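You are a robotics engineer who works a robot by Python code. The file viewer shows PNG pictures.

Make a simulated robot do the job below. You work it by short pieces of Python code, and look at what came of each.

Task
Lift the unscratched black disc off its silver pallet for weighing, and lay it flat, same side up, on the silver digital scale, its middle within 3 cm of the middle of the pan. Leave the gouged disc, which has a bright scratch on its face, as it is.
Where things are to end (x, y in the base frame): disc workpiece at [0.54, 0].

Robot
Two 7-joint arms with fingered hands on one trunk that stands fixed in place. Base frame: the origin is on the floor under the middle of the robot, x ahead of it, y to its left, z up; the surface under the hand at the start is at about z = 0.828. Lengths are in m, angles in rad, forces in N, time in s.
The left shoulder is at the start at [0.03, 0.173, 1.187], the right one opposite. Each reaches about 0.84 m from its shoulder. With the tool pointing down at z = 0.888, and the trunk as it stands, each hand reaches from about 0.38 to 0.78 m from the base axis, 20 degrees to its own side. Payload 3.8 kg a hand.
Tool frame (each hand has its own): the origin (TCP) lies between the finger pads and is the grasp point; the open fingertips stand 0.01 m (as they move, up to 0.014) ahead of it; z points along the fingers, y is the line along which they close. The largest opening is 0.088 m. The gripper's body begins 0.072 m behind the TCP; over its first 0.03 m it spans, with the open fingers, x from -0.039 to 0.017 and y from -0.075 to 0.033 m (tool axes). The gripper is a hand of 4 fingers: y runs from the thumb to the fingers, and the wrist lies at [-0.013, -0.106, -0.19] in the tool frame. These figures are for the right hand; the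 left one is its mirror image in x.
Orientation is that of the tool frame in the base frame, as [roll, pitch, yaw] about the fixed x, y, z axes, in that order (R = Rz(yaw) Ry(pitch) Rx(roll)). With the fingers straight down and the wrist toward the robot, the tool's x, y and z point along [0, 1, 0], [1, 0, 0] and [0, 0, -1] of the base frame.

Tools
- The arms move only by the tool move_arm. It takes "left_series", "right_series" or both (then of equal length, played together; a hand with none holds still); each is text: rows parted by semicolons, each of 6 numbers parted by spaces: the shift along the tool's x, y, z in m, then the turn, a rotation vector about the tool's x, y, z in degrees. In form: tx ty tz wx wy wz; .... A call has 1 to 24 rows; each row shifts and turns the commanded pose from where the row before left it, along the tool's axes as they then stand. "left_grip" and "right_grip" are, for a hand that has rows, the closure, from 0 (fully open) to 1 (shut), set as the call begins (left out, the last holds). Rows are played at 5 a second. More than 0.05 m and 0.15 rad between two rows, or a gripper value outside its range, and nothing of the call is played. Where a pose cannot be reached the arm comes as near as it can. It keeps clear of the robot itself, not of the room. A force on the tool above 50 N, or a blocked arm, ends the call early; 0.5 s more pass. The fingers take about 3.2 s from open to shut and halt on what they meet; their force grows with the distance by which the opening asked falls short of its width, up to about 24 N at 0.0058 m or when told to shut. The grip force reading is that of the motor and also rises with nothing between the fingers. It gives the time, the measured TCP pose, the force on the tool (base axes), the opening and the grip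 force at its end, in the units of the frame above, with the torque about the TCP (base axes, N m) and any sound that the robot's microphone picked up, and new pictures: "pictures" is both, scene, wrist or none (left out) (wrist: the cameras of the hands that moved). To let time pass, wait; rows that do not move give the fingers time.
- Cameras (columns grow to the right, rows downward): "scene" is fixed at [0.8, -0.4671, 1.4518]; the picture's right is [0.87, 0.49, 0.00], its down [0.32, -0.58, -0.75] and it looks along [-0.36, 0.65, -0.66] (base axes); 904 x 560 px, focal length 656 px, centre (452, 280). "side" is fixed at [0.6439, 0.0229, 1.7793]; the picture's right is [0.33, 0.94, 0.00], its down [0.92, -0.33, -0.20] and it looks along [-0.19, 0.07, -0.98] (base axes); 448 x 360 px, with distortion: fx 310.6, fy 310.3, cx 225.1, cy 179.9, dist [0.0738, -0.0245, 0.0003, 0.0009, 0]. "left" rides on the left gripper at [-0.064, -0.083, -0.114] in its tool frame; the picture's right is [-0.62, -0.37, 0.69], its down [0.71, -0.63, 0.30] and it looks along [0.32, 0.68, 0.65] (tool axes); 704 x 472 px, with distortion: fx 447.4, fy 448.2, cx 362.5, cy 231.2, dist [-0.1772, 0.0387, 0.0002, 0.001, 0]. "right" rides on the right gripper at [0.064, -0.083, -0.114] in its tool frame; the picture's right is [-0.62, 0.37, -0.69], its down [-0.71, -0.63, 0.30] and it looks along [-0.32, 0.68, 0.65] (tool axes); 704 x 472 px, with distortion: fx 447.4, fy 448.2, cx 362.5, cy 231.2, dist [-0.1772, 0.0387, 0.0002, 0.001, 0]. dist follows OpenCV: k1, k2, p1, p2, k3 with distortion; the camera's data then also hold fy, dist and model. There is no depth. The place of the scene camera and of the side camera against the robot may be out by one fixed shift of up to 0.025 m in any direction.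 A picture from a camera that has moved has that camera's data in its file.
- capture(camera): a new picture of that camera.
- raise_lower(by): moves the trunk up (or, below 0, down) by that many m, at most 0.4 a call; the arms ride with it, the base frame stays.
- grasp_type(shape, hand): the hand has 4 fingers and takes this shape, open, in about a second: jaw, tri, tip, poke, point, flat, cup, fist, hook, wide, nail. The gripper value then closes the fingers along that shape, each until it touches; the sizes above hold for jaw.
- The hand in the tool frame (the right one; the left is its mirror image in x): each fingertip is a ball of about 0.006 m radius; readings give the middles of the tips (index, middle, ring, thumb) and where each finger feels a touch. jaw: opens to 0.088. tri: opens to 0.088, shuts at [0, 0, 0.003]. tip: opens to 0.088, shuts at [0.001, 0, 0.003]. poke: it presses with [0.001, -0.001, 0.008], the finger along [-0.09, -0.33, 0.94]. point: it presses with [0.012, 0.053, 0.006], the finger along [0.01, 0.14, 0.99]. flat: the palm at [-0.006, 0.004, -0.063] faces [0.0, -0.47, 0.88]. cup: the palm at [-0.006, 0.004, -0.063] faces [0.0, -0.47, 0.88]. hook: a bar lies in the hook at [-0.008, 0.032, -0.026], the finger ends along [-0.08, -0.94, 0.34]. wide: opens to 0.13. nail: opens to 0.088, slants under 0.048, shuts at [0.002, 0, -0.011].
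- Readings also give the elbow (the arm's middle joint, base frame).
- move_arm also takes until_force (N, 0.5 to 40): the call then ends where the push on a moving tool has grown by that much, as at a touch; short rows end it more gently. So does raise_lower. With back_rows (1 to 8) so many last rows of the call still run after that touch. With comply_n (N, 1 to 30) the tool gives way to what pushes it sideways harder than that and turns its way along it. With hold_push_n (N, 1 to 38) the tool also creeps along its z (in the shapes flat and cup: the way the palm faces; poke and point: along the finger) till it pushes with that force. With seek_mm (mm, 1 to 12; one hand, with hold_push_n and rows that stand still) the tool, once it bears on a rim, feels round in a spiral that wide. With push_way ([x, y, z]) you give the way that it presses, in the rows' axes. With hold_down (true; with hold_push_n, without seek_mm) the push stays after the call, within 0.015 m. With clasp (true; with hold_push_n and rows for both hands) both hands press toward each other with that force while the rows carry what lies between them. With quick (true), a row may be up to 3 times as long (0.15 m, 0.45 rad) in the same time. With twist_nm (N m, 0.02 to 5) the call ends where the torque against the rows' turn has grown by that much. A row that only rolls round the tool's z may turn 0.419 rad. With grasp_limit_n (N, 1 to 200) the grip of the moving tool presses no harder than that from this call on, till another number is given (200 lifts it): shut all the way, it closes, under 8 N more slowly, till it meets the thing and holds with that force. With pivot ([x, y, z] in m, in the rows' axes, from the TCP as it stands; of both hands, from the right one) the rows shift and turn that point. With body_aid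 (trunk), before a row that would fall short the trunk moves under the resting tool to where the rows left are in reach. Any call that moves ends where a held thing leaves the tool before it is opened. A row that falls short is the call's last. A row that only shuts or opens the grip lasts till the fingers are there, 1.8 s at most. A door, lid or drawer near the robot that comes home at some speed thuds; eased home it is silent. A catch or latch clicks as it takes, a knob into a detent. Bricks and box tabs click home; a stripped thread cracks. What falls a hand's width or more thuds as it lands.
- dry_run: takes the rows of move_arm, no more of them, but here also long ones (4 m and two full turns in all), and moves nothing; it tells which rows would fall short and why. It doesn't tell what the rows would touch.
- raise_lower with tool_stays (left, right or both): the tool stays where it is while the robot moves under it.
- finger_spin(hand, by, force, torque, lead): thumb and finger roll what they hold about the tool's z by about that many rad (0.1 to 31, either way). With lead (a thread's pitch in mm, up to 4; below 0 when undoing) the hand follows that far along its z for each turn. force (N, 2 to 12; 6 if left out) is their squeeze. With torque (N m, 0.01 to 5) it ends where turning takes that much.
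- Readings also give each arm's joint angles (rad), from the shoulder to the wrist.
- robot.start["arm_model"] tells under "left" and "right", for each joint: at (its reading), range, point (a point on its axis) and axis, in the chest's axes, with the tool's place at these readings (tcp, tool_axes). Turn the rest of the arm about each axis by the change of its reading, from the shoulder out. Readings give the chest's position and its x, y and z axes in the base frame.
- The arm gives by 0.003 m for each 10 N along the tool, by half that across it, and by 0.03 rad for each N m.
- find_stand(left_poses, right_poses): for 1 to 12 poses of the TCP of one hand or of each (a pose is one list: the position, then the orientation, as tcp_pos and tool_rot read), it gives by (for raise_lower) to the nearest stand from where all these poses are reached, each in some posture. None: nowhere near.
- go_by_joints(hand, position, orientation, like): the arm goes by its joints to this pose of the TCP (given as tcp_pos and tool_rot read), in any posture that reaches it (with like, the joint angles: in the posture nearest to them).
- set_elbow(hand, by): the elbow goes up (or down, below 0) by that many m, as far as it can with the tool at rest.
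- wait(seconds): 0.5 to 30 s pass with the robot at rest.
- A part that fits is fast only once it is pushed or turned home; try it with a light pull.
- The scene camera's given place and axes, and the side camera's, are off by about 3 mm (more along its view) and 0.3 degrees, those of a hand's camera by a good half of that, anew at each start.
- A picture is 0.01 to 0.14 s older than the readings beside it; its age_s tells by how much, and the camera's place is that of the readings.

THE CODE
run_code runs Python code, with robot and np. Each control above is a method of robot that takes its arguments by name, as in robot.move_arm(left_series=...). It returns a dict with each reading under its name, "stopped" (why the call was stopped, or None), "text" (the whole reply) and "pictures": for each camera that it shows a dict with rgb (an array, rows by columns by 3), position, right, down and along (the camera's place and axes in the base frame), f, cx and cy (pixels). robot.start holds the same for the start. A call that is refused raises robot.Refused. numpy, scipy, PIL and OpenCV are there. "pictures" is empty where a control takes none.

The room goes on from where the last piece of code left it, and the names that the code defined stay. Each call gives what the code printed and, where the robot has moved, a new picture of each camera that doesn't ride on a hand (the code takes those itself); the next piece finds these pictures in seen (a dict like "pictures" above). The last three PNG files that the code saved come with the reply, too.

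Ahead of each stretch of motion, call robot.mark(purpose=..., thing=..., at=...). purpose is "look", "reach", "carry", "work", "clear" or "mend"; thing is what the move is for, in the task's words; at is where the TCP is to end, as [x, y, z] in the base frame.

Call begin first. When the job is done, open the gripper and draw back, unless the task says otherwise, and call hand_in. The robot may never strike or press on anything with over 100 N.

Request:
begin()

```text
The code runs in /workdir/runs/start0.
time: 0.0
left_tcp_pos: [0.3983, 0.3588, 1.0625]
left_tool_rot: [-3.141, 0.0, 1.57]
left_force: [0.5, 0.0, 0.6]
left_moment: [-0.04, 0.03, 0.0]
left_finger_gap: 0.0876
left_grip_force: 0.0
left_shape: jaw
left_fingertips: [[-0.0054, 0.0487, 0.0025], [0.0091, 0.0499, 0.0027], [0.0228, 0.0509, 0.0003], [0.0003, -0.0499, 0.0015]]
left_joint angles: [0.581, 0.122, 0.024, 2.241, 0.946, 0.101, -1.588]
left_elbow: [0.0921, 0.3222, 1.4682]
right_tcp_pos: [0.5982, -0.0638, 1.066]
right_tool_rot: [3.141, -0.001, 1.57]
right_force: [0.5, 0.1, -0.1]
right_moment: [0.0, 0.0, 0.0]
right_finger_gap: 0.0877
right_grip_force: 0.1
right_shape: jaw
right_fingertips: [[0.0047, 0.0488, 0.003], [-0.0096, 0.05, 0.0032], [-0.0232, 0.0495, -0.0001], [-0.0011, -0.0494, 0.0014]]
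right_joint angles: [-0.717, 0.857, -0.707, 1.628, 0.115, 0.232, 0.134]
right_elbow: [0.2405, -0.093, 1.4184]
trunk travel left (down, up): [-0.194, 0.396]
chest position: [0.0, 0.0004, 1.187]
chest axes: [[1.0, 0.0, -0.0003], [0.0, 1.0, -0.0001], [0.0003, 0.0001, 1.0]]
at 0 s; pictures: scene, side
```

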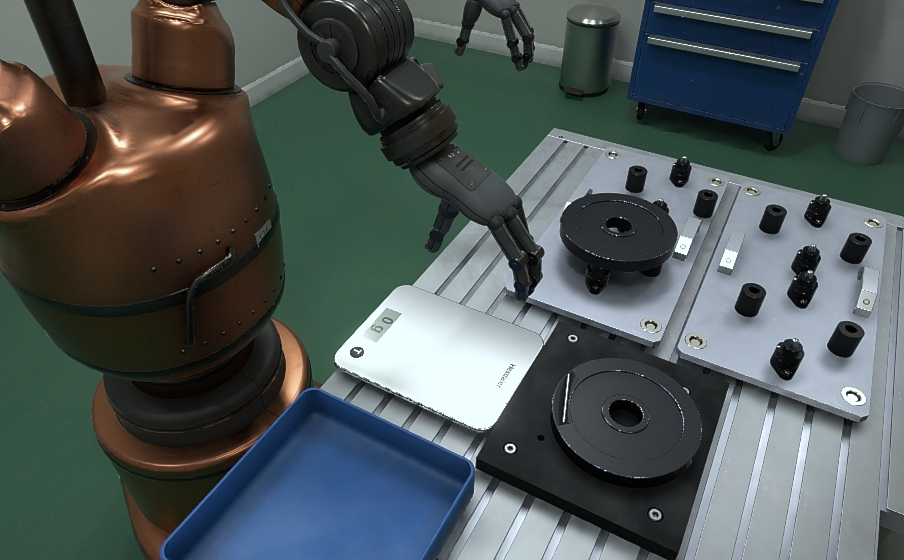

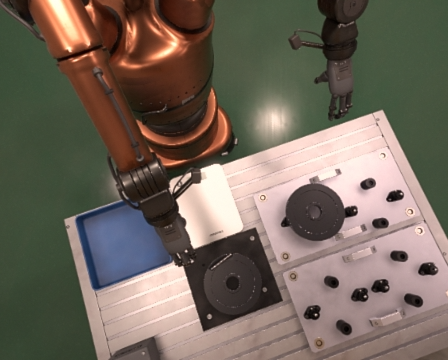

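```python
from PIL import Image
import cv2
print(robot.start.keys())
P={}
for c in ['scene','side','left','right']:
    r=robot.capture(camera=c)
    p=r['pictures'][c]; P[c]=p
    print(c,{k:v for k,v in p.items() if k!='rgb'})
def crop(p,box,s,name):
    im=Image.fromarray(p['rgb']).crop(box)
    im=im.resize((int(im.width*s),int(im.height*s)),Image.LANCZOS); im.save(name)
crop(P['scene'],(490,130,750,360),4,'a.png')
crop(P['side'],(240,130,420,290),6,'b.png')
Image.fromarray(np.vstack([P['left']['rgb'],P['right']['rgb']])).save('c.png')
print(robot.start['arm_model'])
```

```text
dict_keys(['stopped', 'text', 'time', 'left_tcp_pos', 'left_tool_rot', 'left_force', 'left_moment', 'left_finger_gap', 'left_grip_force', 'left_shape', 'left_fingertips', 'left_joint angles', 'left_elbow', 'right_tcp_pos', 'right_tool_rot', 'right_force', 'right_moment', 'right_finger_gap', 'right_grip_force', 'right_shape', 'right_fingertips', 'right_joint angles', 'right_elbow', 'trunk travel left (down, up)', 'chest position', 'chest axes', 'pictures', 'arm_model'])
scene {'position': array([ 0.8   , -0.4671,  1.4518]), 'right': array([0.8732, 0.4873, 0.    ]), 'down': array([ 0.3229, -0.5786, -0.749 ]), 'along': array([-0.365 ,  0.654 , -0.6626]), 'f': 655.6, 'cx': 452.0, 'cy': 280.0, 'age_s': 0.06}
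side {'position': array([0.6439, 0.0229, 1.7793]), 'right': array([0.3331, 0.9429, 0.    ]), 'down': array([ 0.9242, -0.3265, -0.1981]), 'along': array([-0.1868,  0.066 , -0.9802]), 'f': 310.6, 'cx': 225.1, 'cy': 179.9, 'fy': 310.3, 'dist': array([ 0.0738, -0.0245,  0.0003,  0.0009,  0.    ]), 'model': 'radial', 'age_s': 0.055}
left {'position': array([0.3152, 0.2934, 1.1761]), 'right': array([-0.3685, -0.6196, -0.693 ]), 'down': array([-0.6303,  0.7145, -0.3036]), 'along': array([ 0.6833,  0.3249, -0.6538]), 'f': 447.4, 'cx': 362.5, 'cy': 231.2, 'fy': 448.2, 'dist': array([-0.1772,  0.0387,  0.0002,  0.001 ,  0.    ]), 'model': 'radial', 'age_s': 0.024}
right {'position': array([5.1580e-01, 5.0000e-04, 1.1796e+00]), 'right': array([ 0.3686, -0.6207,  0.692 ]), 'down': array([-0.6306, -0.7139, -0.3045]), 'along': array([ 0.683 , -0.3242, -0.6545]), 'f': 447.4, 'cx': 362.5, 'cy': 231.2, 'fy': 448.2, 'dist': array([-0.1772,  0.0387,  0.0002,  0.001 ,  0.    ]), 'model': 'radial', 'age_s': 0.042}
{'left': {'at': [0.58067, 0.12287, 0.02513, 2.241, 0.94632, 0.10193, -1.58773], 'range': [[-2.25147, 2.25147], [-1.46608, 2.05949], [-2.56563, 2.56563], [0.03491, 2.56563], [-2.86234, 2.86234], [-2.00713, 2.00713], [-3.00197, 3.00197]], 'point': [[0.0297, 0.1191, -0.1483], [0.0297, 0.1733, 0.0003], [0.0396, 0.2123, 0.0882], [0.0926, 0.3193, 0.283], [0.1709, 0.3501, 0.2261], [0.2918, 0.3707, 0.0651], [0.334, 0.3707, 0.0092]], 'axis': [[-0.0002, 0.3428, 0.9394], [-0.5485, 0.7854, -0.2868], [-0.1022, -0.4034, -0.9093], [-0.5274, 0.797, -0.2943], [-0.5975, -0.1017, 0.7954], [-0.7984, -0.0169, -0.6019], [-0.602, -0.0001, 0.7985]], 'slides': [False, False, False, False, False, False, False], 'tcp': [0.3978, 0.3581, -0.1247], 'tool_axes': [[0.0, 1.0, 0.0001], [1.0, 0.0, 0.0002], [0.0002,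 0.0001, -1.0]]}, 'right': {'at': [-0.71681, 0.85643, -0.70633, 1.62909, 0.11502, 0.23195, 0.13491], 'range': [[-2.25147, 2.25147], [-1.46608, 2.05949], [-2.56563, 2.56563], [0.03491, 2.56563], [-2.86234, 2.86234], [-2.00713, 2.00713], [-3.00197, 3.00197]], 'point': [[0.0297, -0.1193, -0.1483], [0.0297, -0.1736, 0.0003], [0.0848, -0.1502, 0.0763], [0.2417, -0.0941, 0.2325], [0.3367, -0.0825, 0.1981], [0.4921, -0.0763, 0.0686], [0.5342, -0.0763, 0.0127]], 'axis': [[0.0002, 0.343, -0.9393], [-0.657, 0.7082, 0.2584], [0.5694, 0.2414, 0.7858], [-0.1791, 0.9694, -0.1681], [0.7678, 0.0309, -0.64], [-0.1073, 0.9909, -0.0809], [0.602, 0.0, -0.7985]], 'slides': [False, False, False, False, False, False, False], 'tcp': [0.598, -0.0637, -0.1211], 'tool_axes': [[0.0002, 1.0, 0.0001], [1.0, -0.0002, 0.0003], [0.0003, 0.0001, -1.0]]}}
at 0 s; pictures: a.png, b.png, c.png
```

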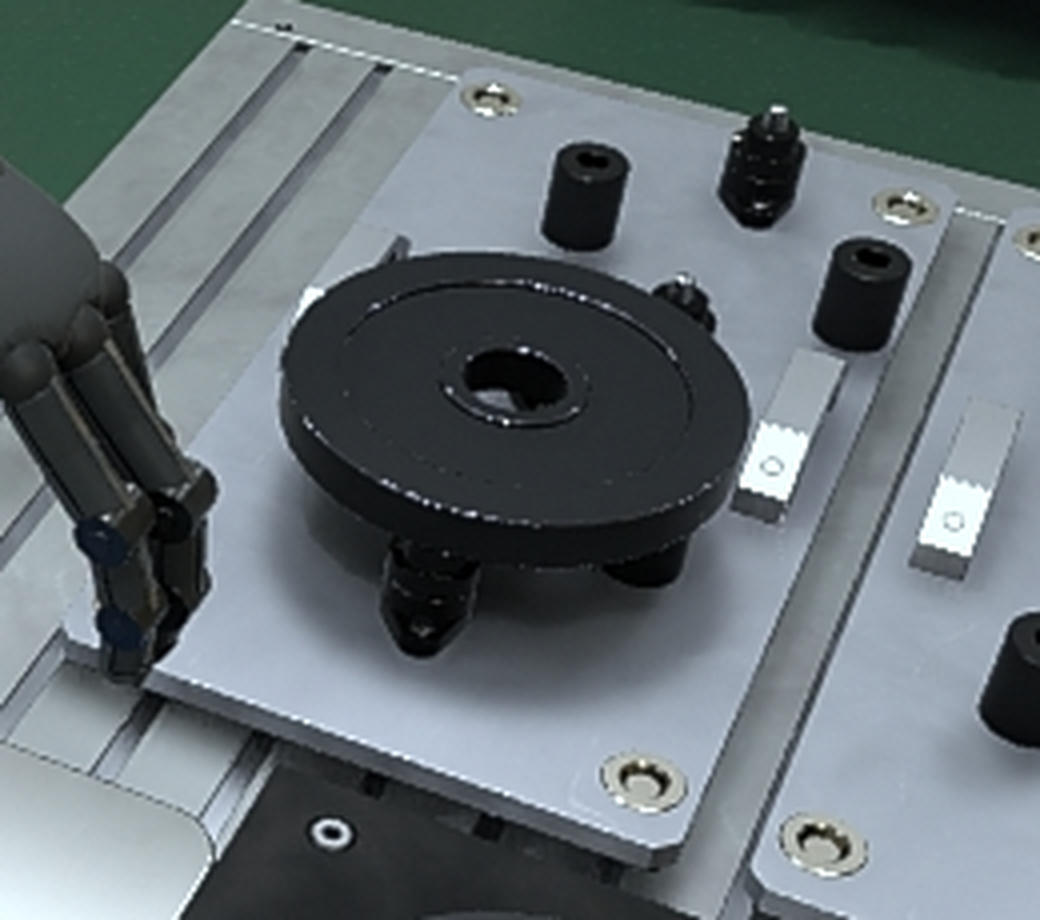

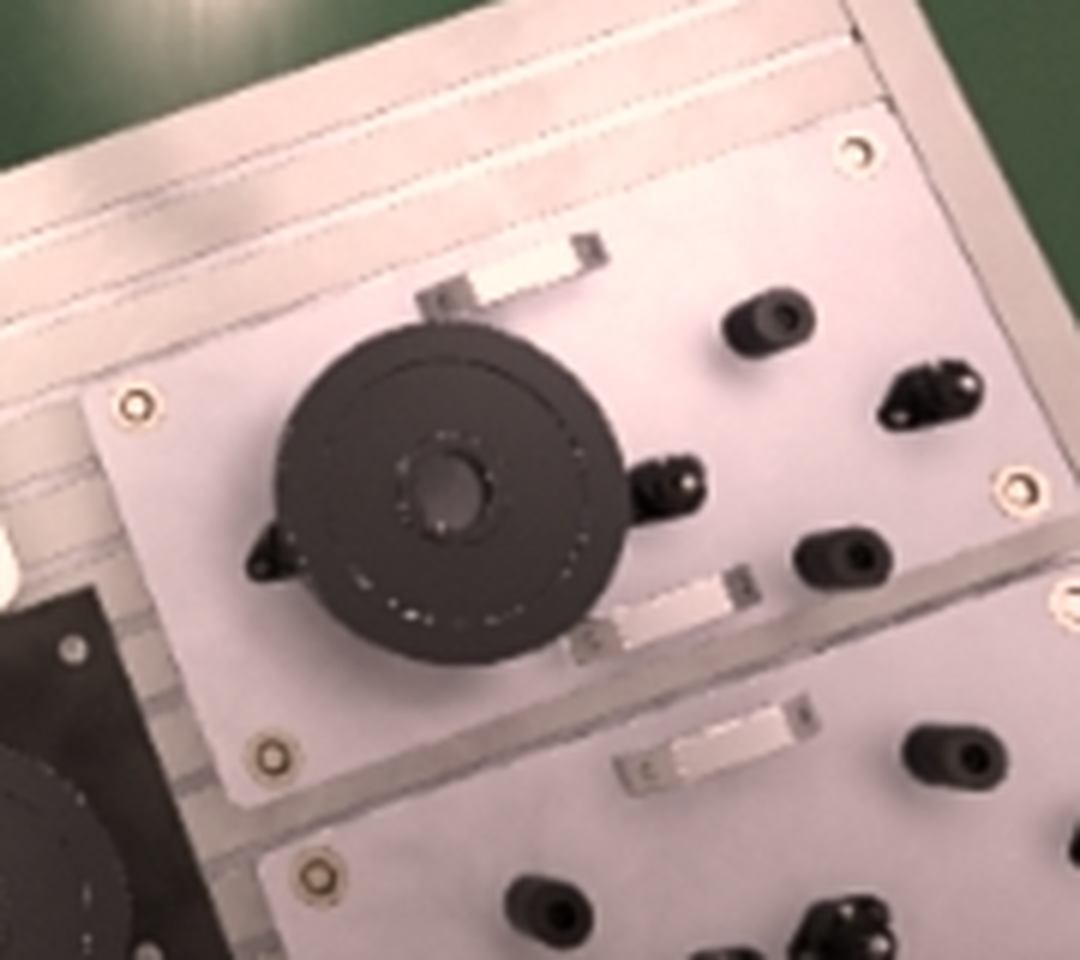

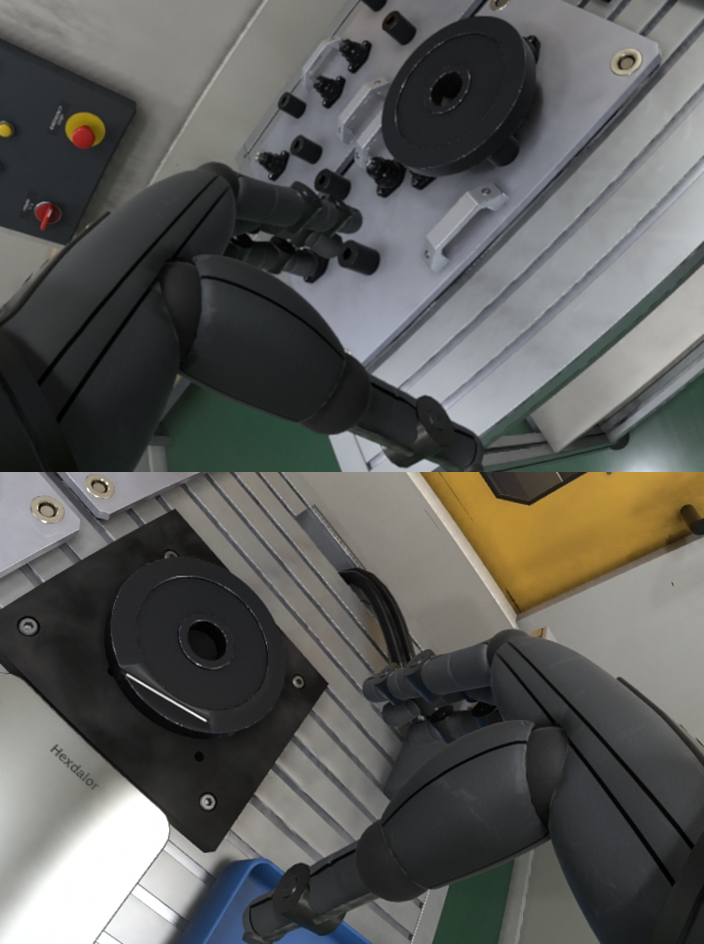

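```python
crop(P['left'],(340,0,680,230),4,'a.png')
crop(P['right'],(0,0,352,400),3,'b.png')
crop(P['scene'],(320,260,750,560),3,'c.png')
```

```text
at 0 s; pictures: a.png, b.png, c.png
```

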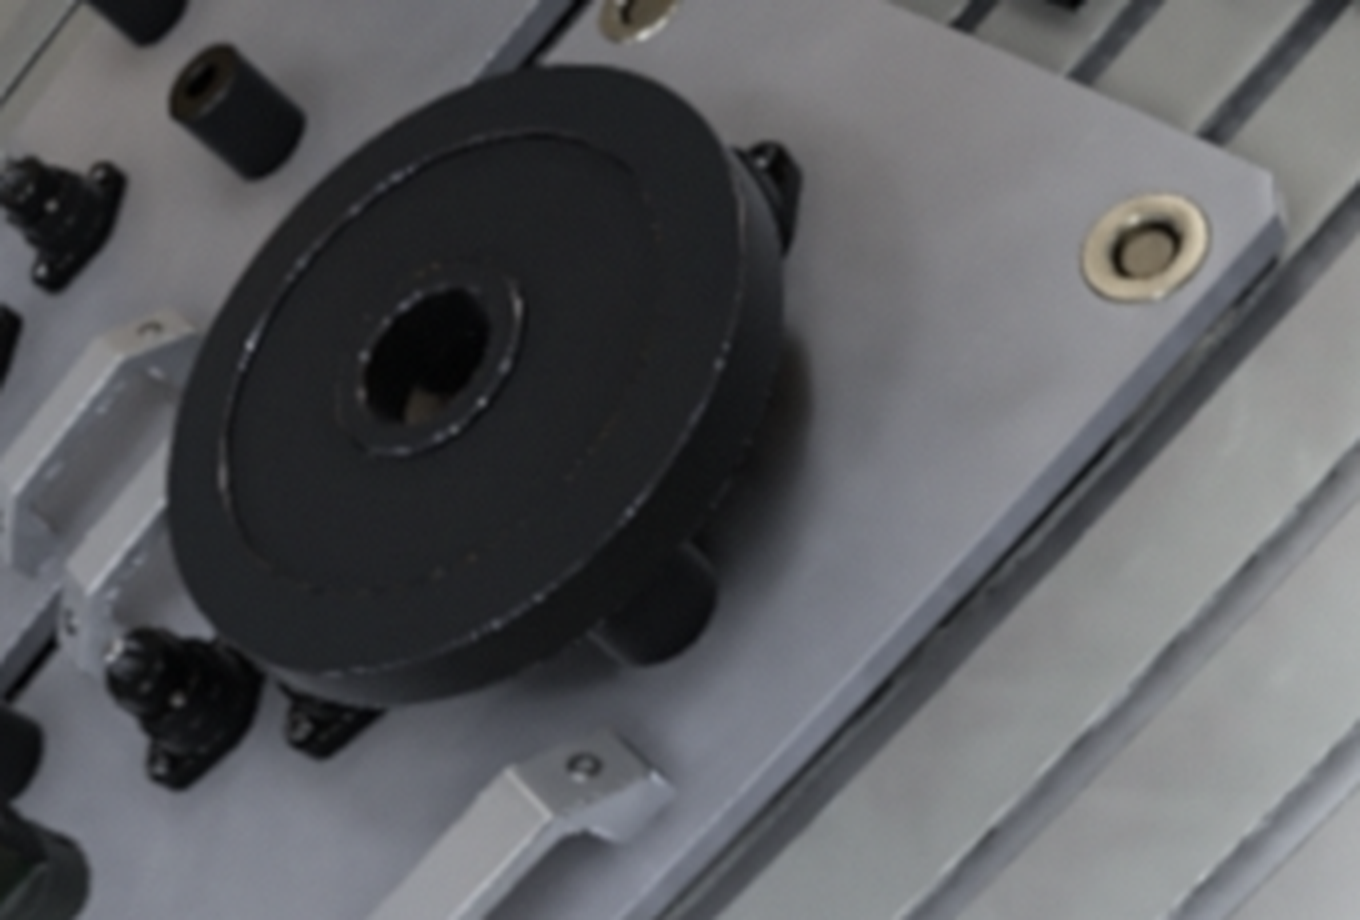

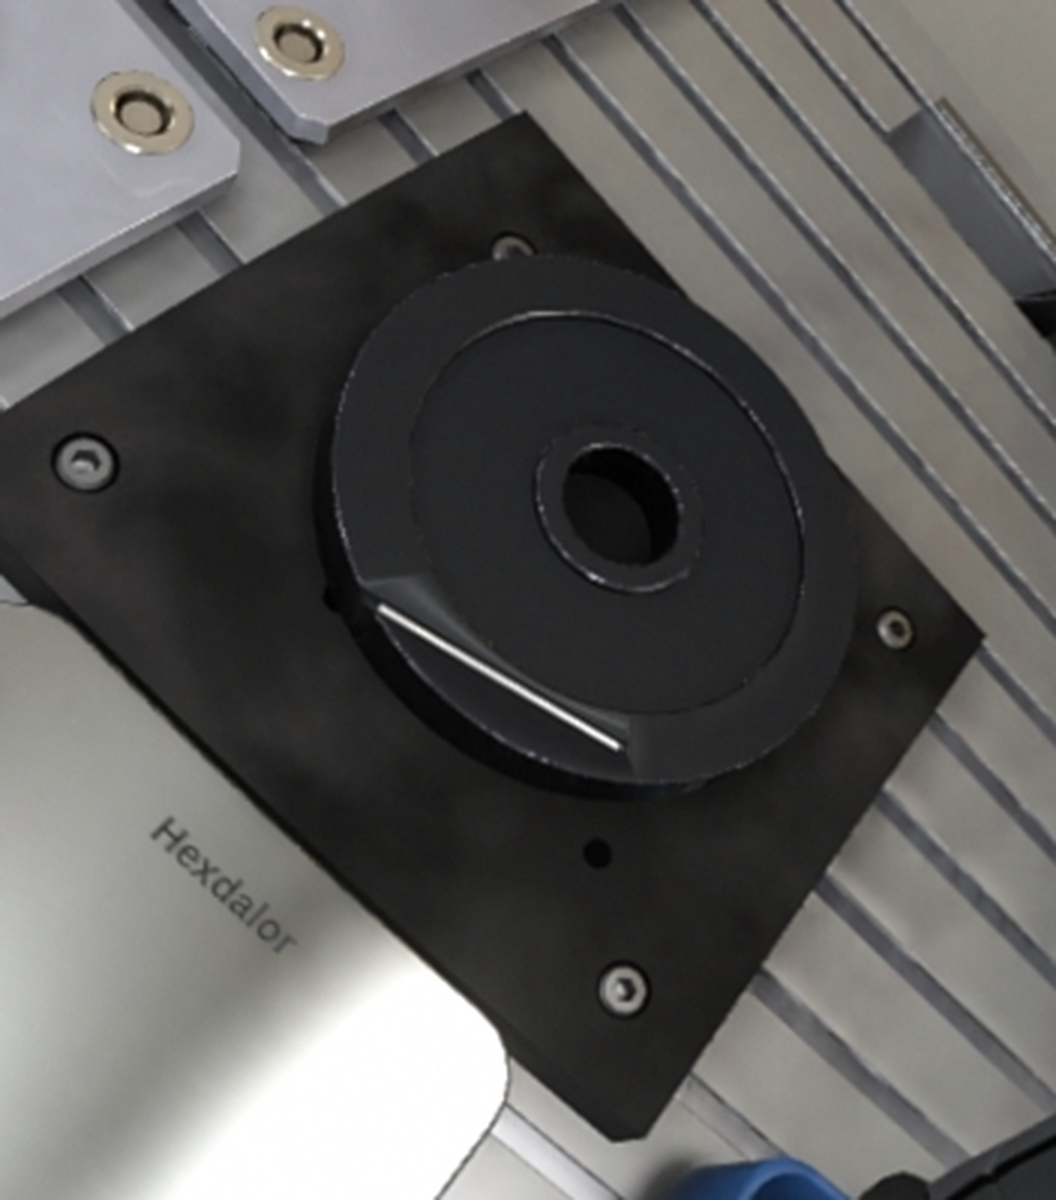

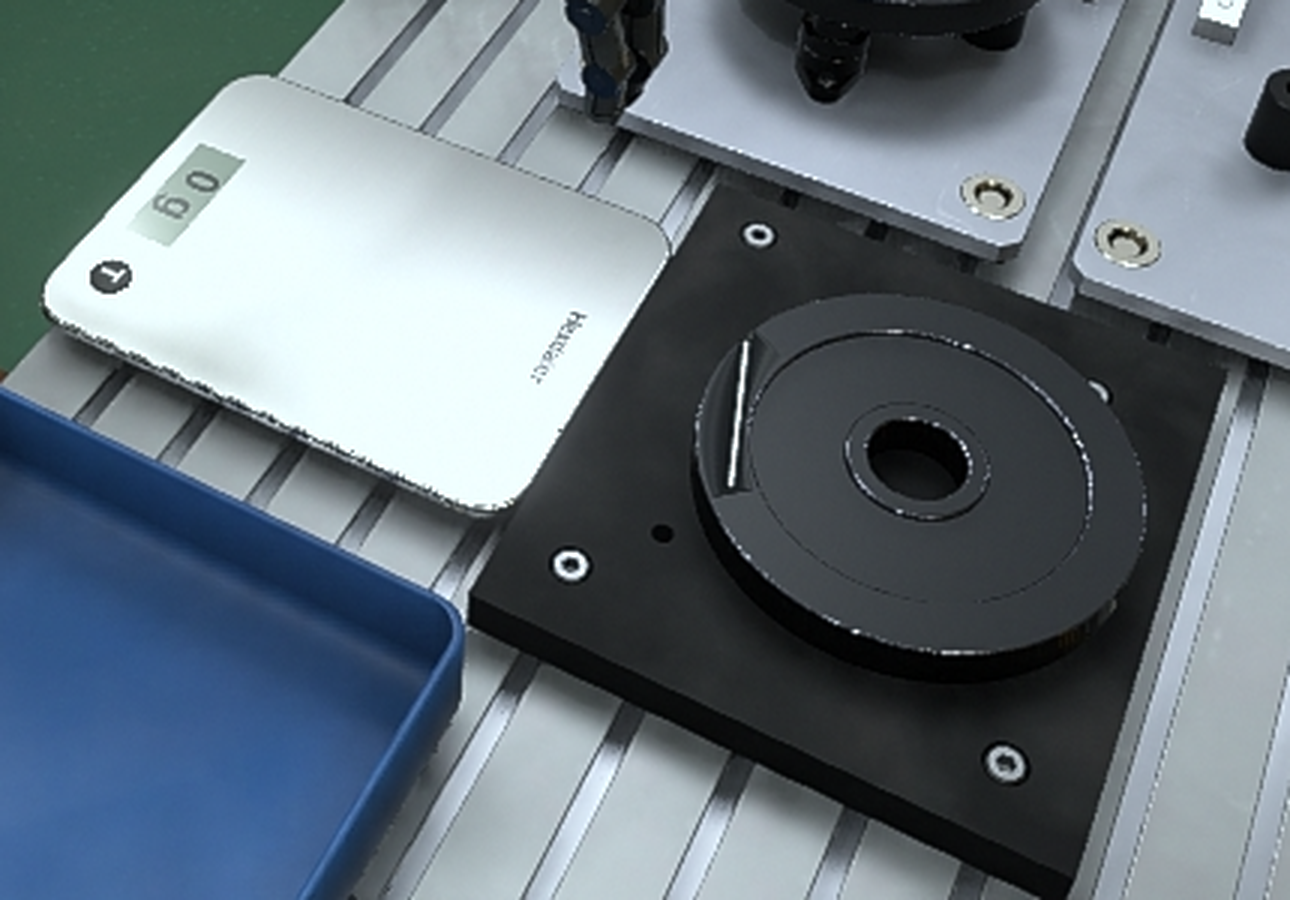

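```python
from scipy.optimize import least_squares
from scipy.spatial.transform import Rotation as Rot
def camR(p): return np.array([p['right'],p['down'],p['along']],float)
def K(p): return np.array([[p['f'],0,p['cx']],[0,p.get('fy',p['f']),p['cy']],[0,0,1.]])
def D(p): return np.array(p.get('dist',np.zeros(5)),float)
def proj(p,X):
    X=np.atleast_2d(X).astype(float)
    Xc=(X-p['position'])@camR(p).T
    return cv2.projectPoints(Xc,np.zeros(3),np.zeros(3),K(p),D(p))[0].reshape(-1,2)
def ray(p,uv):
    n=cv2.undistortPointsIter(np.array(uv,float).reshape(-1,1,2),K(p),D(p),None,None,(3,100,1e-10)).reshape(2)
    d=np.array([n[0],n[1],1])@camR(p); return d/np.linalg.norm(d)
def onz(p,uv,z):
    d=ray(p,uv); return p['position']+d*(z-p['position'][2])/d[2]
def tri(obs,PP):
    A=np.zeros((3,3));b=np.zeros(3)
    for c,uv in obs.items():
        d=ray(PP[c],uv);M=np.eye(3)-np.outer(d,d);A+=M;b+=M@PP[c]['position']
    return np.linalg.solve(A,b)
L={'A':dict(scene=(651,325.4),side=(285.3,256.5),right=(47.3,37.7)),
'B':dict(left=(626.5,62),side=(262.5,197.5)),
'C':dict(scene=(695.7,341),side=(293,276.2),right=(99.7,14.3)),
'S1':dict(scene=(573,338.3),right=(28,154),side=(252,238.2)),
'S2':dict(scene=(510,448),right=(208,330)),
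'S3':dict(scene=(655,514.3),right=(298.3,209.3)),
'G':dict(scene=(626,413),right=(206.7,169)),
'Dc':dict(scene=(619,225),left=(446.3,89.3),side=(314.7,211.5)),
'pin':dict(scene=(490+685/4,130+281/4),left=(340+120/4,652/4),side=(240+688/6,130+483/6)),
'h1':dict(left=(340+583/4,767/4),side=(240+441/6,130+302/6)),
}
names=list(L)
def adj(x):
    Q={}
    for i,c in enumerate(['scene','side','left','right']):
        q=dict(P[c]); dp=x[3+6*i:6+6*i]; dr=x[6+6*i:9+6*i]
        q['position']=P[c]['position']+dp+(x[:3] if i<2 else 0)
        R=Rot.from_rotvec(dr).as_matrix()
        for k in ['right','down','along']: q[k]=R@P[c][k]
        Q[c]=q
    return Q
def res(x):
    Q=adj(x);r=[]
    for j,n in enumerate(names):
        X=x[27+3*j:30+3*j]
        for c,uv in L[n].items(): r+=list((proj(Q[c],X)[0]-uv)/0.6)
    r+=list(x[:3]/0.015)
    for i in range(4):
        s=1 if i<2 else .55
        r+=list(x[3+6*i:6+6*i]/(0.002*s))+list(x[6+6*i:9+6*i]/(0.0035*s))
    return np.array(r)
x0=np.concatenate([np.zeros(27)]+[tri(L[n],P) for n in names])
s=least_squares(res,x0); xcal=s.x; Q=adj(s.x)
print(s.cost, s.x[:3]); print(np.round(s.x[3:27].reshape(4,6),4))
for j,n in enumerate(names): print(n,np.round(s.x[27+3*j:30+3*j],4))
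```

```text
3.352839903376579 [-0.00254348 -0.00645568 -0.00517057]
[[ 0.     -0.0004  0.0004  0.0009 -0.0003 -0.0015]
 [-0.0001  0.0003 -0.0005  0.0002  0.0008 -0.001 ]
 [-0.0002 -0.0002  0.0001 -0.      0.      0.    ]
 [ 0.0003  0.0002 -0.0001 -0.0002 -0.0001  0.0005]]
A [0.7336 0.1674 0.8471]
B [0.5526 0.1676 0.8474]
C [0.7904 0.1673 0.8475]
S1 [0.6547 0.0955 0.8488]
S2 [ 0.6549 -0.0894  0.8498]
S3 [ 0.8117 -0.0885  0.8489]
G [7.498e-01 8.000e-04 8.669e-01]
Dc [0.6436 0.2828 0.8993]
pin [0.676  0.3894 0.8874]
h1 [0.5565 0.3265 0.8649]
at 0 s; pictures: none, as the robot has not moved
```

```python
def Ls(pts): return [(340+x/4,y/4) for x,y in pts]
def Ss(pts): return [(490+x/4,130+y/4) for x,y in pts]
def Ds(pts): return [(240+x/6,130+y/6) for x,y in pts]
top={'left':Ls([(738,200),(738,290),(720,362),(630,512),(497,625),(350,672),(215,625),(168,500),(200,345),(300,205),(460,92),(580,65),(680,100)]),
'scene':Ss([(312,430),(405,495),(500,519),(610,521),(690,494),(749,410),(650,292),(480,252),(350,280),(282,365)]),
'side':Ds([(455,663),(630,495),(570,620),(580,372)])}
bot={'left':Ls([(782,290),(750,440),(700,520),(590,632),(430,700)]),'scene':Ss([(390,535),(520,566),(620,560),(700,528),(320,490)])}
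bore={'left':Ls([(360,385),(400,312),(455,289),(490,330),(460,400),(395,425)]),'scene':Ss([(464,378),(520,350),(568,385),(515,411)])}
def r2(x):
    cx,cy,z,R,t,rb=x;r=[]
    for S,zz,rr in((top,z,R),(bot,z-t,R),(bore,z,rb)):
        for c in S:
            for uv in S[c]:
                X=onz(Q[c],uv,zz); r.append(np.hypot(X[0]-cx,X[1]-cy)-rr)
    return np.array(r)*1000
s=least_squares(r2,[.64,.28,.9,.08,.02,.015]);print(s.x,np.round(s.fun,1))
disc=s.x
# scale
S3=lambda x,y:(320+x/3,260+y/3)
print('H',tri(dict(scene=S3(578,318),right=(168/3,832/3)),Q),tri(dict(scene=S3(535,380),right=(290/3,945/3)),Q))
for z in (.845,.85):
  for n,uv in dict(c1=(250,66),c2=(682,232),c3=(495,526),c4=(30,303),T=(110,276),disp=(187,195),dispc=(245,160)).items(): print(z,n,np.round(onz(Q['scene'],S3(*uv),z),4))
for n,uv in dict(h1a=(441,302),h1b=(588,250),h2a=(592,640),h2b=(740,588)).items(): print(n,onz(Q['side'],Ds([uv])[0],.865))
print('post',tri(dict(scene=Ss([(592,160)])[0],side=Ds([(786,317)])[0]),Q),tri(dict(scene=Ss([(872,257)])[0],side=Ds([(860,557)])[0]),Q))
print('pin2',tri(dict(scene=Ss([(778,112)])[0],side=Ds([(966,383)])[0]),Q))
print(onz(Q['scene'],Ss([(428,600)])[0],.85),onz(Q['scene'],Ss([(645,562)])[0],.847),onz(Q['left'],Ls([(668,615)])[0],.847))
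```

```text
[0.64333869 0.28291873 0.89959416 0.07946616 0.01872473 0.01816122] [-0.4 -0.7 -0.5 -0.5 -0.2 -0.5 -0.6 -0.1  1.7 -0.1 -0.3  0.4 -0.1  0.9
  1.2 -0.4 -0.2 -1.2 -0.6 -0.4 -0.9 -1.8  1.4 -0.4  2.1 -2.   4.6 -0.4
 -0.1 -0.7 -0.3 -0.9  1.1 -0.4 -0.6  0.4  1.4  0.5  0.3 -0.  -0.5  0.7
 -0.5 -0.3 -0.6 -0.2  0.8]
H [0.60762137 0.01818708 0.84747739] [ 0.60706235 -0.01931749  0.8485567 ]
0.845 c1 [0.41   0.0854 0.845 ]
0.845 c2 [0.6249 0.0848 0.845 ]
0.845 c3 [ 0.6229 -0.0849  0.845 ]
0.845 c4 [ 0.4094 -0.0805  0.845 ]
0.845 T [ 0.4292 -0.0527  0.845 ]
0.845 disp [0.4309 0.0017 0.845 ]
0.845 dispc [0.4411 0.0319 0.845 ]
0.85 c1 [0.4132 0.0807 0.85  ]
0.85 c2 [0.6264 0.0802 0.85  ]
0.85 c3 [ 0.6244 -0.0881  0.85  ]
0.85 c4 [ 0.4126 -0.0838  0.85  ]
0.85 T [ 0.4322 -0.0562  0.85  ]
0.85 disp [ 0.4339 -0.0022  0.85  ]
0.85 dispc [0.4441 0.0277 0.85  ]
h1a [0.55619565 0.32492878 0.865     ]
h1b [0.55587847 0.40282311 0.865     ]
h2a [0.73073282 0.32764114 0.865     ]
h2b [0.73095801 0.40283593 0.865     ]
post [0.61791259 0.47207703 0.87744609] [0.73329814 0.4545416  0.87873056]
pin2 [0.67522206 0.53307473 0.8845938 ]
[0.64369407 0.21391837 0.85      ] [0.70267942 0.27376147 0.847     ] [0.58216872 0.29066048 0.847     ]
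at 0 s; pictures: none, as the robot has not moved
```

```python
last=robot.start
def pose(h,r=None):
    r=r or last
    return np.array(r[h+'_tcp_pos'],float),Rot.from_euler('xyz',r[h+'_tool_rot'])
R0=Rot.from_matrix(np.array([[0,1,0],[1,0,0],[0,0,-1.]]).T)
def rows(p,R,way):
    out=[]
    for q,S in way:
        t=R.inv().apply(np.array(q)-p); w=np.degrees((R.inv()*S).as_rotvec())
        out.append(' '.join('%.5f'%v for v in list(t)+list(w))); p=np.array(q,float);R=S
    return '; '.join(out)
p,R=pose('left'); pr,Rr=pose('right')
wl=[([.692,.284,.95],R0),([.692,.284,.895],R0),([.692,.284,.95],R0),([.589,0.001,.93],R0),([.589,.001,.862],R0),([.589,.001,.98],R0)]
wr=[([.46,-.30,1.066],R0)]*6
print(robot.dry_run(left_series=rows(p,R,wl),right_series=rows(pr,Rr,wr))['text'])
crop(P['scene'],(390,130,570,320),5,'a.png')
crop(P['scene'],(440,0,550,80),8,'b.png')
```

```text
every row is in reach
left fingertips at the last pose, as now bent (base frame): [[0.638, -0.004, 0.978], [0.639, 0.01, 0.977], [0.639, 0.024, 0.98], [0.539, 0.001, 0.979]]
right fingertips at the last pose, as now bent (base frame): [[0.509, -0.295, 1.064], [0.51, -0.309, 1.063], [0.51, -0.323, 1.066], [0.41, -0.3, 1.065]]
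at 0 s; pictures: scene, side, a.png, b.png
```

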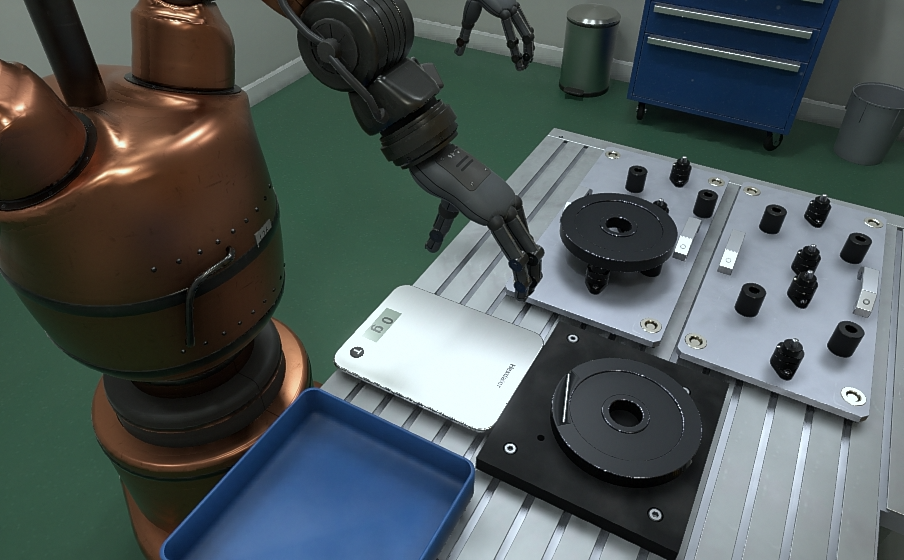

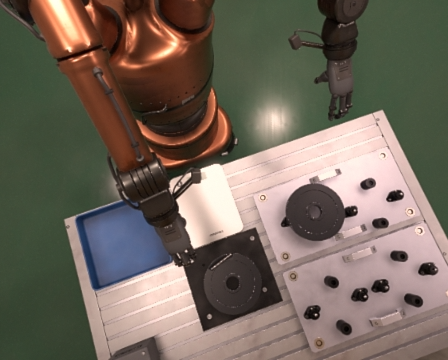

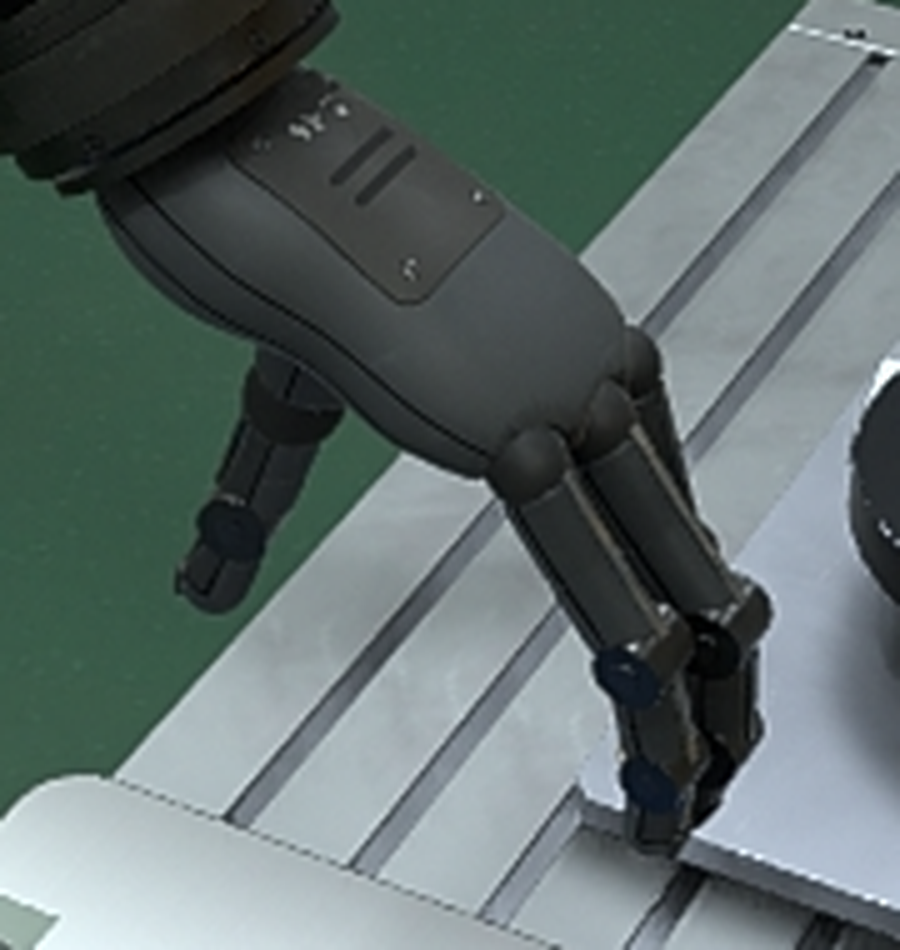

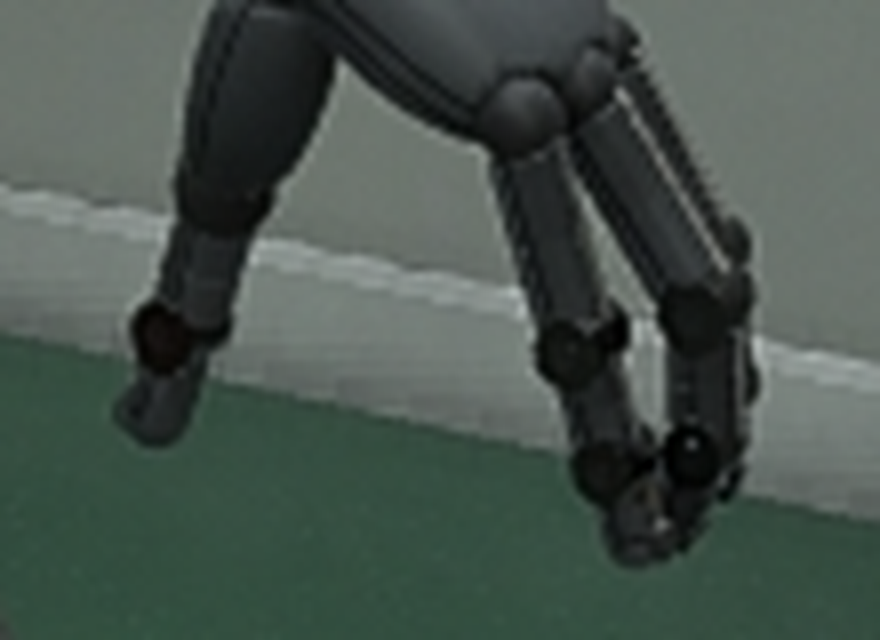

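```python
from scipy.special import comb
def bez(ctrl,n,ease=True):
    ctrl=np.array(ctrl,float);m=len(ctrl)-1
    u=np.linspace(0,1,600)
    C=sum(comb(m,i)*(u**i*(1-u)**(m-i))[:,None]*ctrl[i] for i in range(m+1))
    s=np.r_[0,np.cumsum(np.linalg.norm(np.diff(C,axis=0),axis=1))]
    t=np.arange(1,n+1)/n
    f=(1-np.cos(np.pi*t))/2 if ease else t
    return np.array([np.interp(f*s[-1],s,C[:,k]) for k in range(3)]).T,f
def path(p,R,ctrl,R1,n,ease=True):
    X,f=bez([p]+list(ctrl),n,ease); w=(R.inv()*R1).as_rotvec()
    return rows(p,R,[(x,R*Rot.from_rotvec(w*g)) for x,g in zip(X,f)])
goal=[.692,.284,.93]
robot.mark(purpose='reach',thing='unscratched black disc',at=goal)
last=robot.move_arm(left_series=path(p,R,[[.68,.287,1.04],goal],R0,13),right_series=path(pr,Rr,[[.47,-.29,1.066]],R0,13),left_grip=0.07,pictures='both')
print(last['text'])
print(last['pictures'].keys())
Image.fromarray(last['pictures']['left']['rgb']).resize((1408,944),Image.LANCZOS).save('a.png')
crop(last['pictures']['scene'],(520,110,740,310),5,'b.png')
```

```text
time: 3.2
left_tcp_pos: [0.6928, 0.2838, 0.9307]
left_tool_rot: [-3.141, 0.0, 1.57]
left_force: [0.4, 0.0, -0.1]
left_moment: [0.03, 0.02, 0.01]
left_finger_gap: 0.0808
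left_grip_force: 0.0
left_shape: jaw
left_fingertips: [[-0.0053, 0.0467, 0.0031], [0.0086, 0.0469, 0.0035], [0.0228, 0.0475, 0.0002], [0.0002, -0.048, 0.0024]]
left_joint angles: [-0.012, 1.171, -0.555, 1.044, 0.789, 0.356, -0.817]
left_elbow: [0.3404, 0.2201, 1.273]
right_tcp_pos: [0.4722, -0.2888, 1.066]
right_tool_rot: [3.141, -0.001, 1.57]
right_force: [-0.6, 0.9, -0.2]
right_moment: [0.02, -0.03, 0.01]
right_finger_gap: 0.0877
right_grip_force: 0.0
right_shape: jaw
right_fingertips: [[0.0047, 0.0488, 0.003], [-0.0096, 0.05, 0.0032], [-0.0232, 0.0495, -0.0001], [-0.0011, -0.0494, 0.0014]]
right_joint angles: [-0.021, 0.281, -0.346, 2.121, -0.138, 0.038, -0.258]
right_elbow: [0.1493, -0.2868, 1.4666]
left joints allow a turn about the tool's z of: [0.698, -1.222]
right joints allow a turn about the tool's z of: [0.0, 0.0]
trunk travel left (down, up): [-0.194, 0.396]
chest position: [0.0, 0.0003, 1.1866]
chest axes: [[1.0, 0.0, -0.0003], [0.0, 1.0, 0.0], [0.0003, 0.0, 1.0]]
dict_keys(['scene', 'right', 'left'])
at 3 s; pictures: scene, side, a.png, b.png
```

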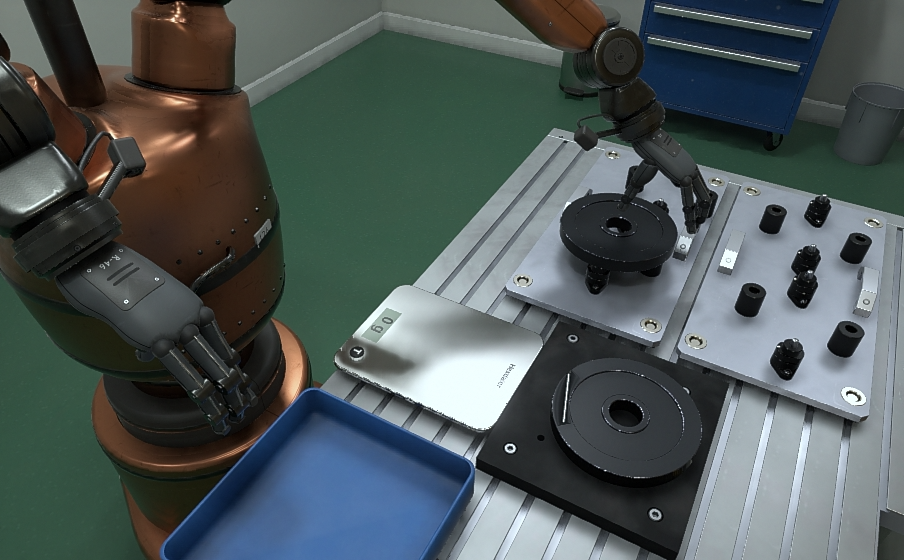

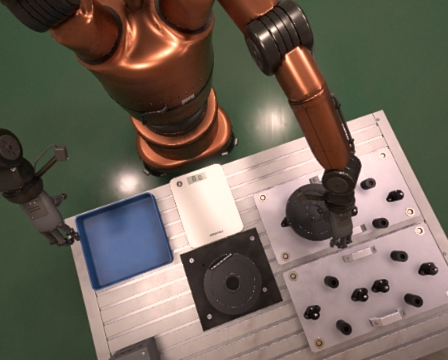

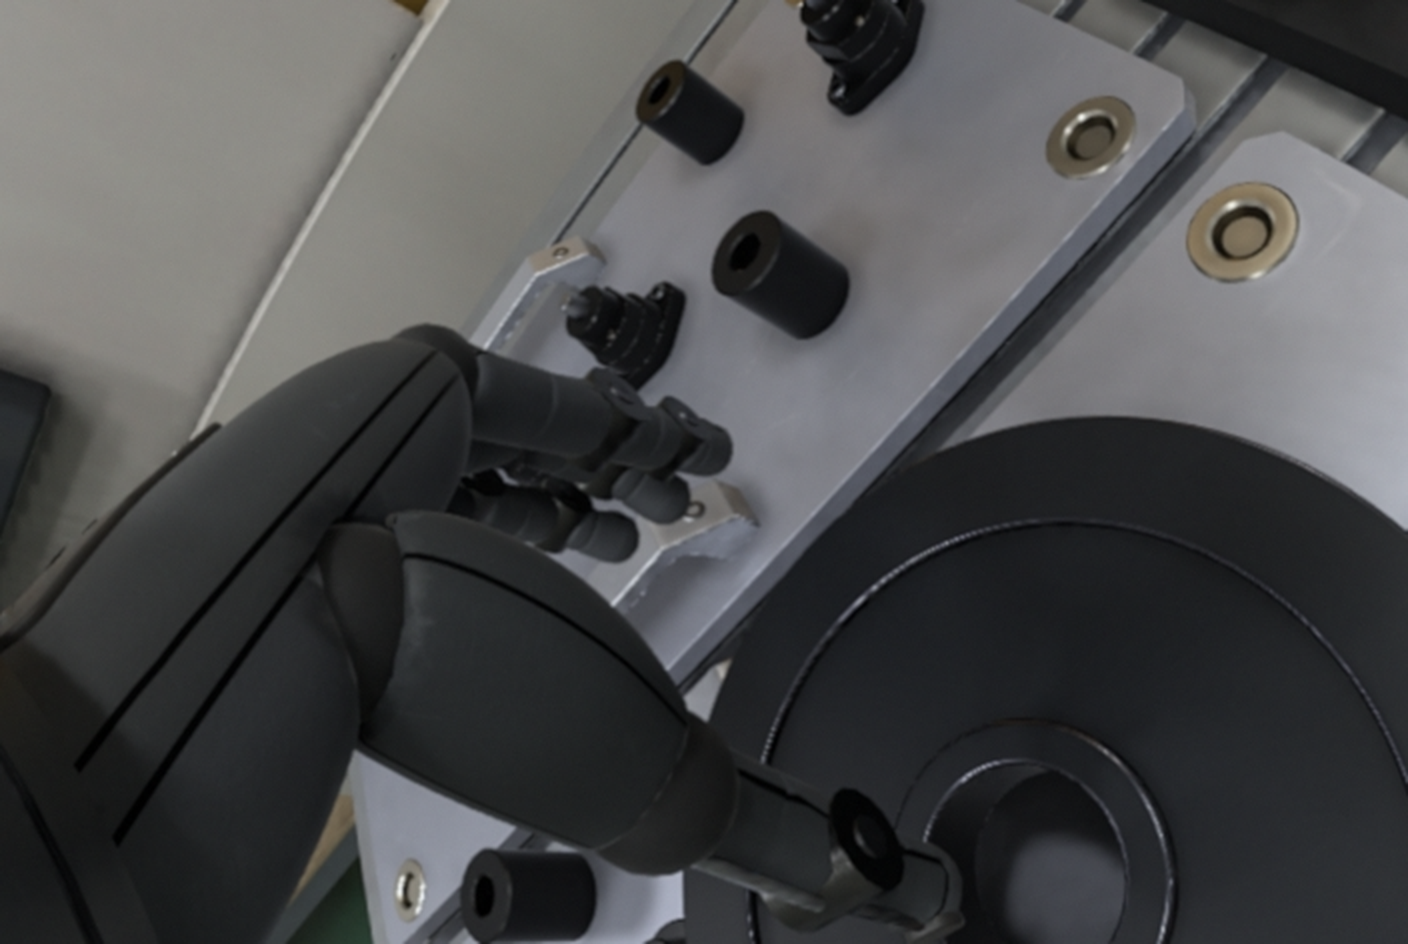

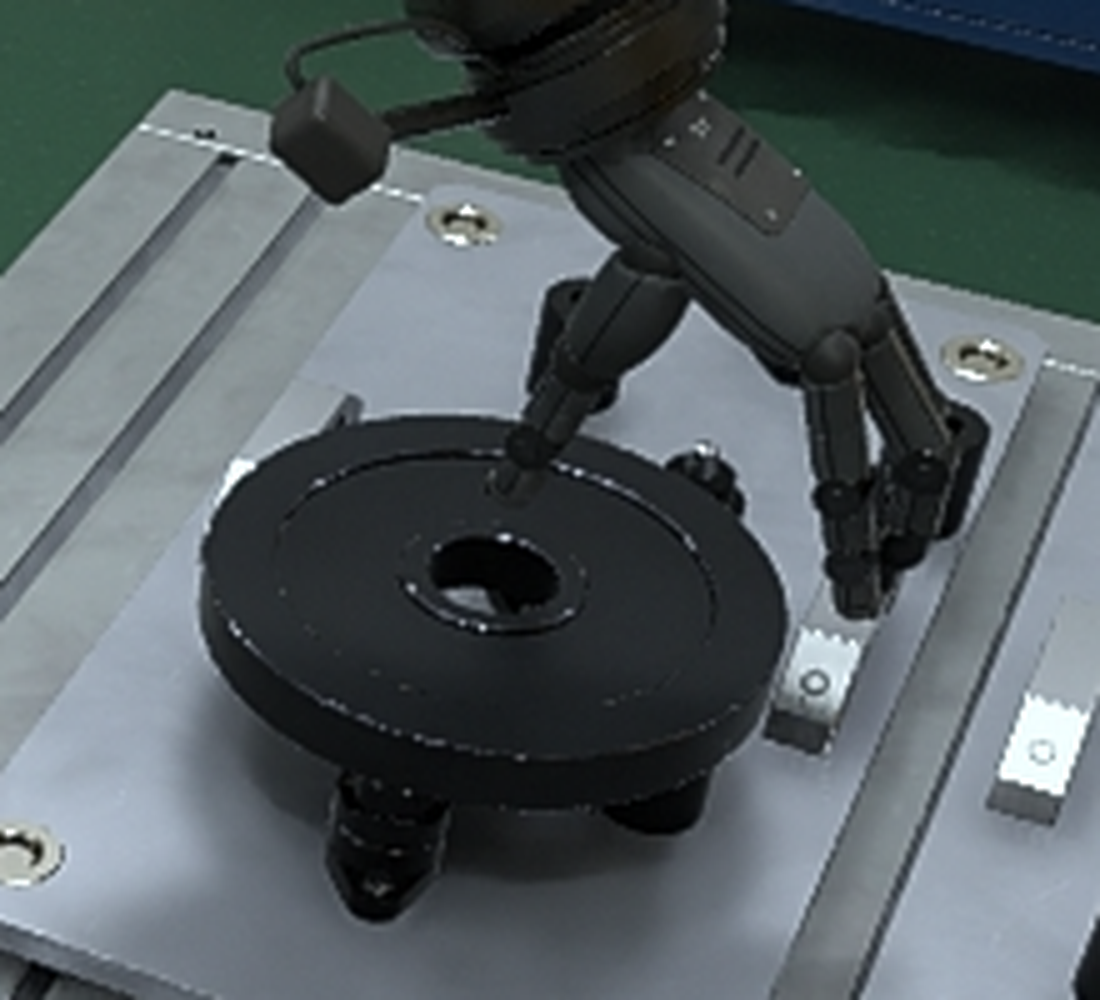

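```python
pl=last['pictures']['left']; Q['l2']=pl
H=lambda pts:[(x/2,y/2) for x,y in pts]
top['l2']=H([(1100,416),(960,444),(1260,446),(1400,531),(780,582),(712,715)])
bore['l2']=H([(1020,760),(960,785),(928,835),(1090,790),(1127,880)])
s=least_squares(r2,disc,loss='soft_l1');print(s.x,np.round(s.fun,1)); disc=s.x
print(proj(pl,[[.7336,.1674,.8471],[.7904,.1673,.8475]])*2)
for t in (.017,.019,.021,.023):
    print(t,[round(np.hypot(*(onz(pl,uv,disc[2]-t)[:2]-disc[:2])),4) for uv in H([(1050,771),(995,808),(974,880)])])
```

```text
[0.64361191 0.28284059 0.8995805  0.07936882 0.01874763 0.01822568] [-0.2 -0.4 -0.2 -0.1  0.2 -0.1 -0.4 -0.1  1.6 -0.3 -0.5  0.4 -0.   1.1
  1.2 -0.4 -0.4 -1.4 -0.7 -0.3 -0.6 -1.4  1.7 -0.6  2.2 -2.1  4.9  0.4
  0.5 -0.  -0.4  1.1  0.9 -0.2  0.2 -0.4  0.  -0.6  1.1 -0.5 -0.8  0.2
  1.6  0.3 -0.1 -0.3 -0.5  0.9 -0.4 -0.1 -0.5 -0.5  0.5  0.2  0.4  1.
 -0.2 -0.4]
[[1244.9145414   229.8532507 ]
 [1093.48639547  134.80230478]]
0.017 [np.float64(0.0176), np.float64(0.0175), np.float64(0.0187)]
0.019 [np.float64(0.0179), np.float64(0.0184), np.float64(0.0198)]
0.021 [np.float64(0.0182), np.float64(0.0193), np.float64(0.0209)]
0.023 [np.float64(0.0185), np.float64(0.0202), np.float64(0.022)]
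at 3 s; pictures: none, as the robot has not moved
```

```python
def show(r,h='left'):
    print('stopped',r['stopped'])
    print('\n'.join(l for l in r['text'].split('\n') if not l.startswith(('right','chest','trunk'))))
goal=[.6925,.284,.893]
robot.mark(purpose='reach',thing='unscratched black disc',at=goal)
p,R=pose('left')
last=robot.move_arm(left_series=path(p,R,[goal],R0,4,False),until_force=5)
show(last)
if not last['stopped'] and abs(last['left_tcp_pos'][2]-.893)<.002:
    last=robot.move_arm(left_series='0 0 0 0 0 0',left_grip=1.0,pictures='both')
    show(last)
    Image.fromarray(last['pictures']['left']['rgb']).resize((1408,944),Image.LANCZOS).save('a.png')
    crop(last['pictures']['scene'],(520,110,740,310),5,'b.png')
```

```text
stopped None
time: 5.3
left_tcp_pos: [0.6921, 0.2848, 0.8932]
left_tool_rot: [-3.141, 0.0, 1.57]
left_force: [0.1, -0.1, 0.1]
left_moment: [-0.01, 0.01, 0.02]
left_finger_gap: 0.0808
left_grip_force: 0.0
left_shape: jaw
left_fingertips: [[-0.0053, 0.0467, 0.0031], [0.0086, 0.0469, 0.0035], [0.0228, 0.0475, 0.0002], [0.0002, -0.048, 0.0024]]
left_joint angles: [0.044, 1.241, -0.499, 0.998, 0.794, 0.309, -0.85]
left_elbow: [0.3434, 0.2284, 1.2489]
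left joints allow a turn about the tool's z of: [0.524, -1.222]
stopped None
time: 7.0
left_tcp_pos: [0.692, 0.2848, 0.8931]
left_tool_rot: [-3.139, 0.0, 1.568]
left_force: [-0.4, -0.6, -1.0]
left_mean force: [-0.06, -0.24, -0.14]
left_moment: [-0.02, 0.04, -0.03]
left_finger_gap: 0.0525
left_grip_force: 23.5
left_shape: jaw
left_fingertips: [[-0.0062, 0.0342, 0.0045], [0.009, 0.0357, 0.0034], [0.0228, 0.0316, 0.0002], [-0.0011, -0.0331, 0.0027]]
left_touch: [[-0.0049, 0.0329, 0.0029], [0.0085, 0.0315, 0.003], [0.0224, 0.0276, -0.0001], [-0.0001, -0.0298, 0.0031]]
left_joint angles: [0.044, 1.241, -0.497, 0.997, 0.794, 0.311, -0.852]
left_elbow: [0.3434, 0.2284, 1.2489]
left joints allow a turn about the tool's z of: [0.524, -1.222]
at 7 s; pictures: scene, side, a.png, b.png
```

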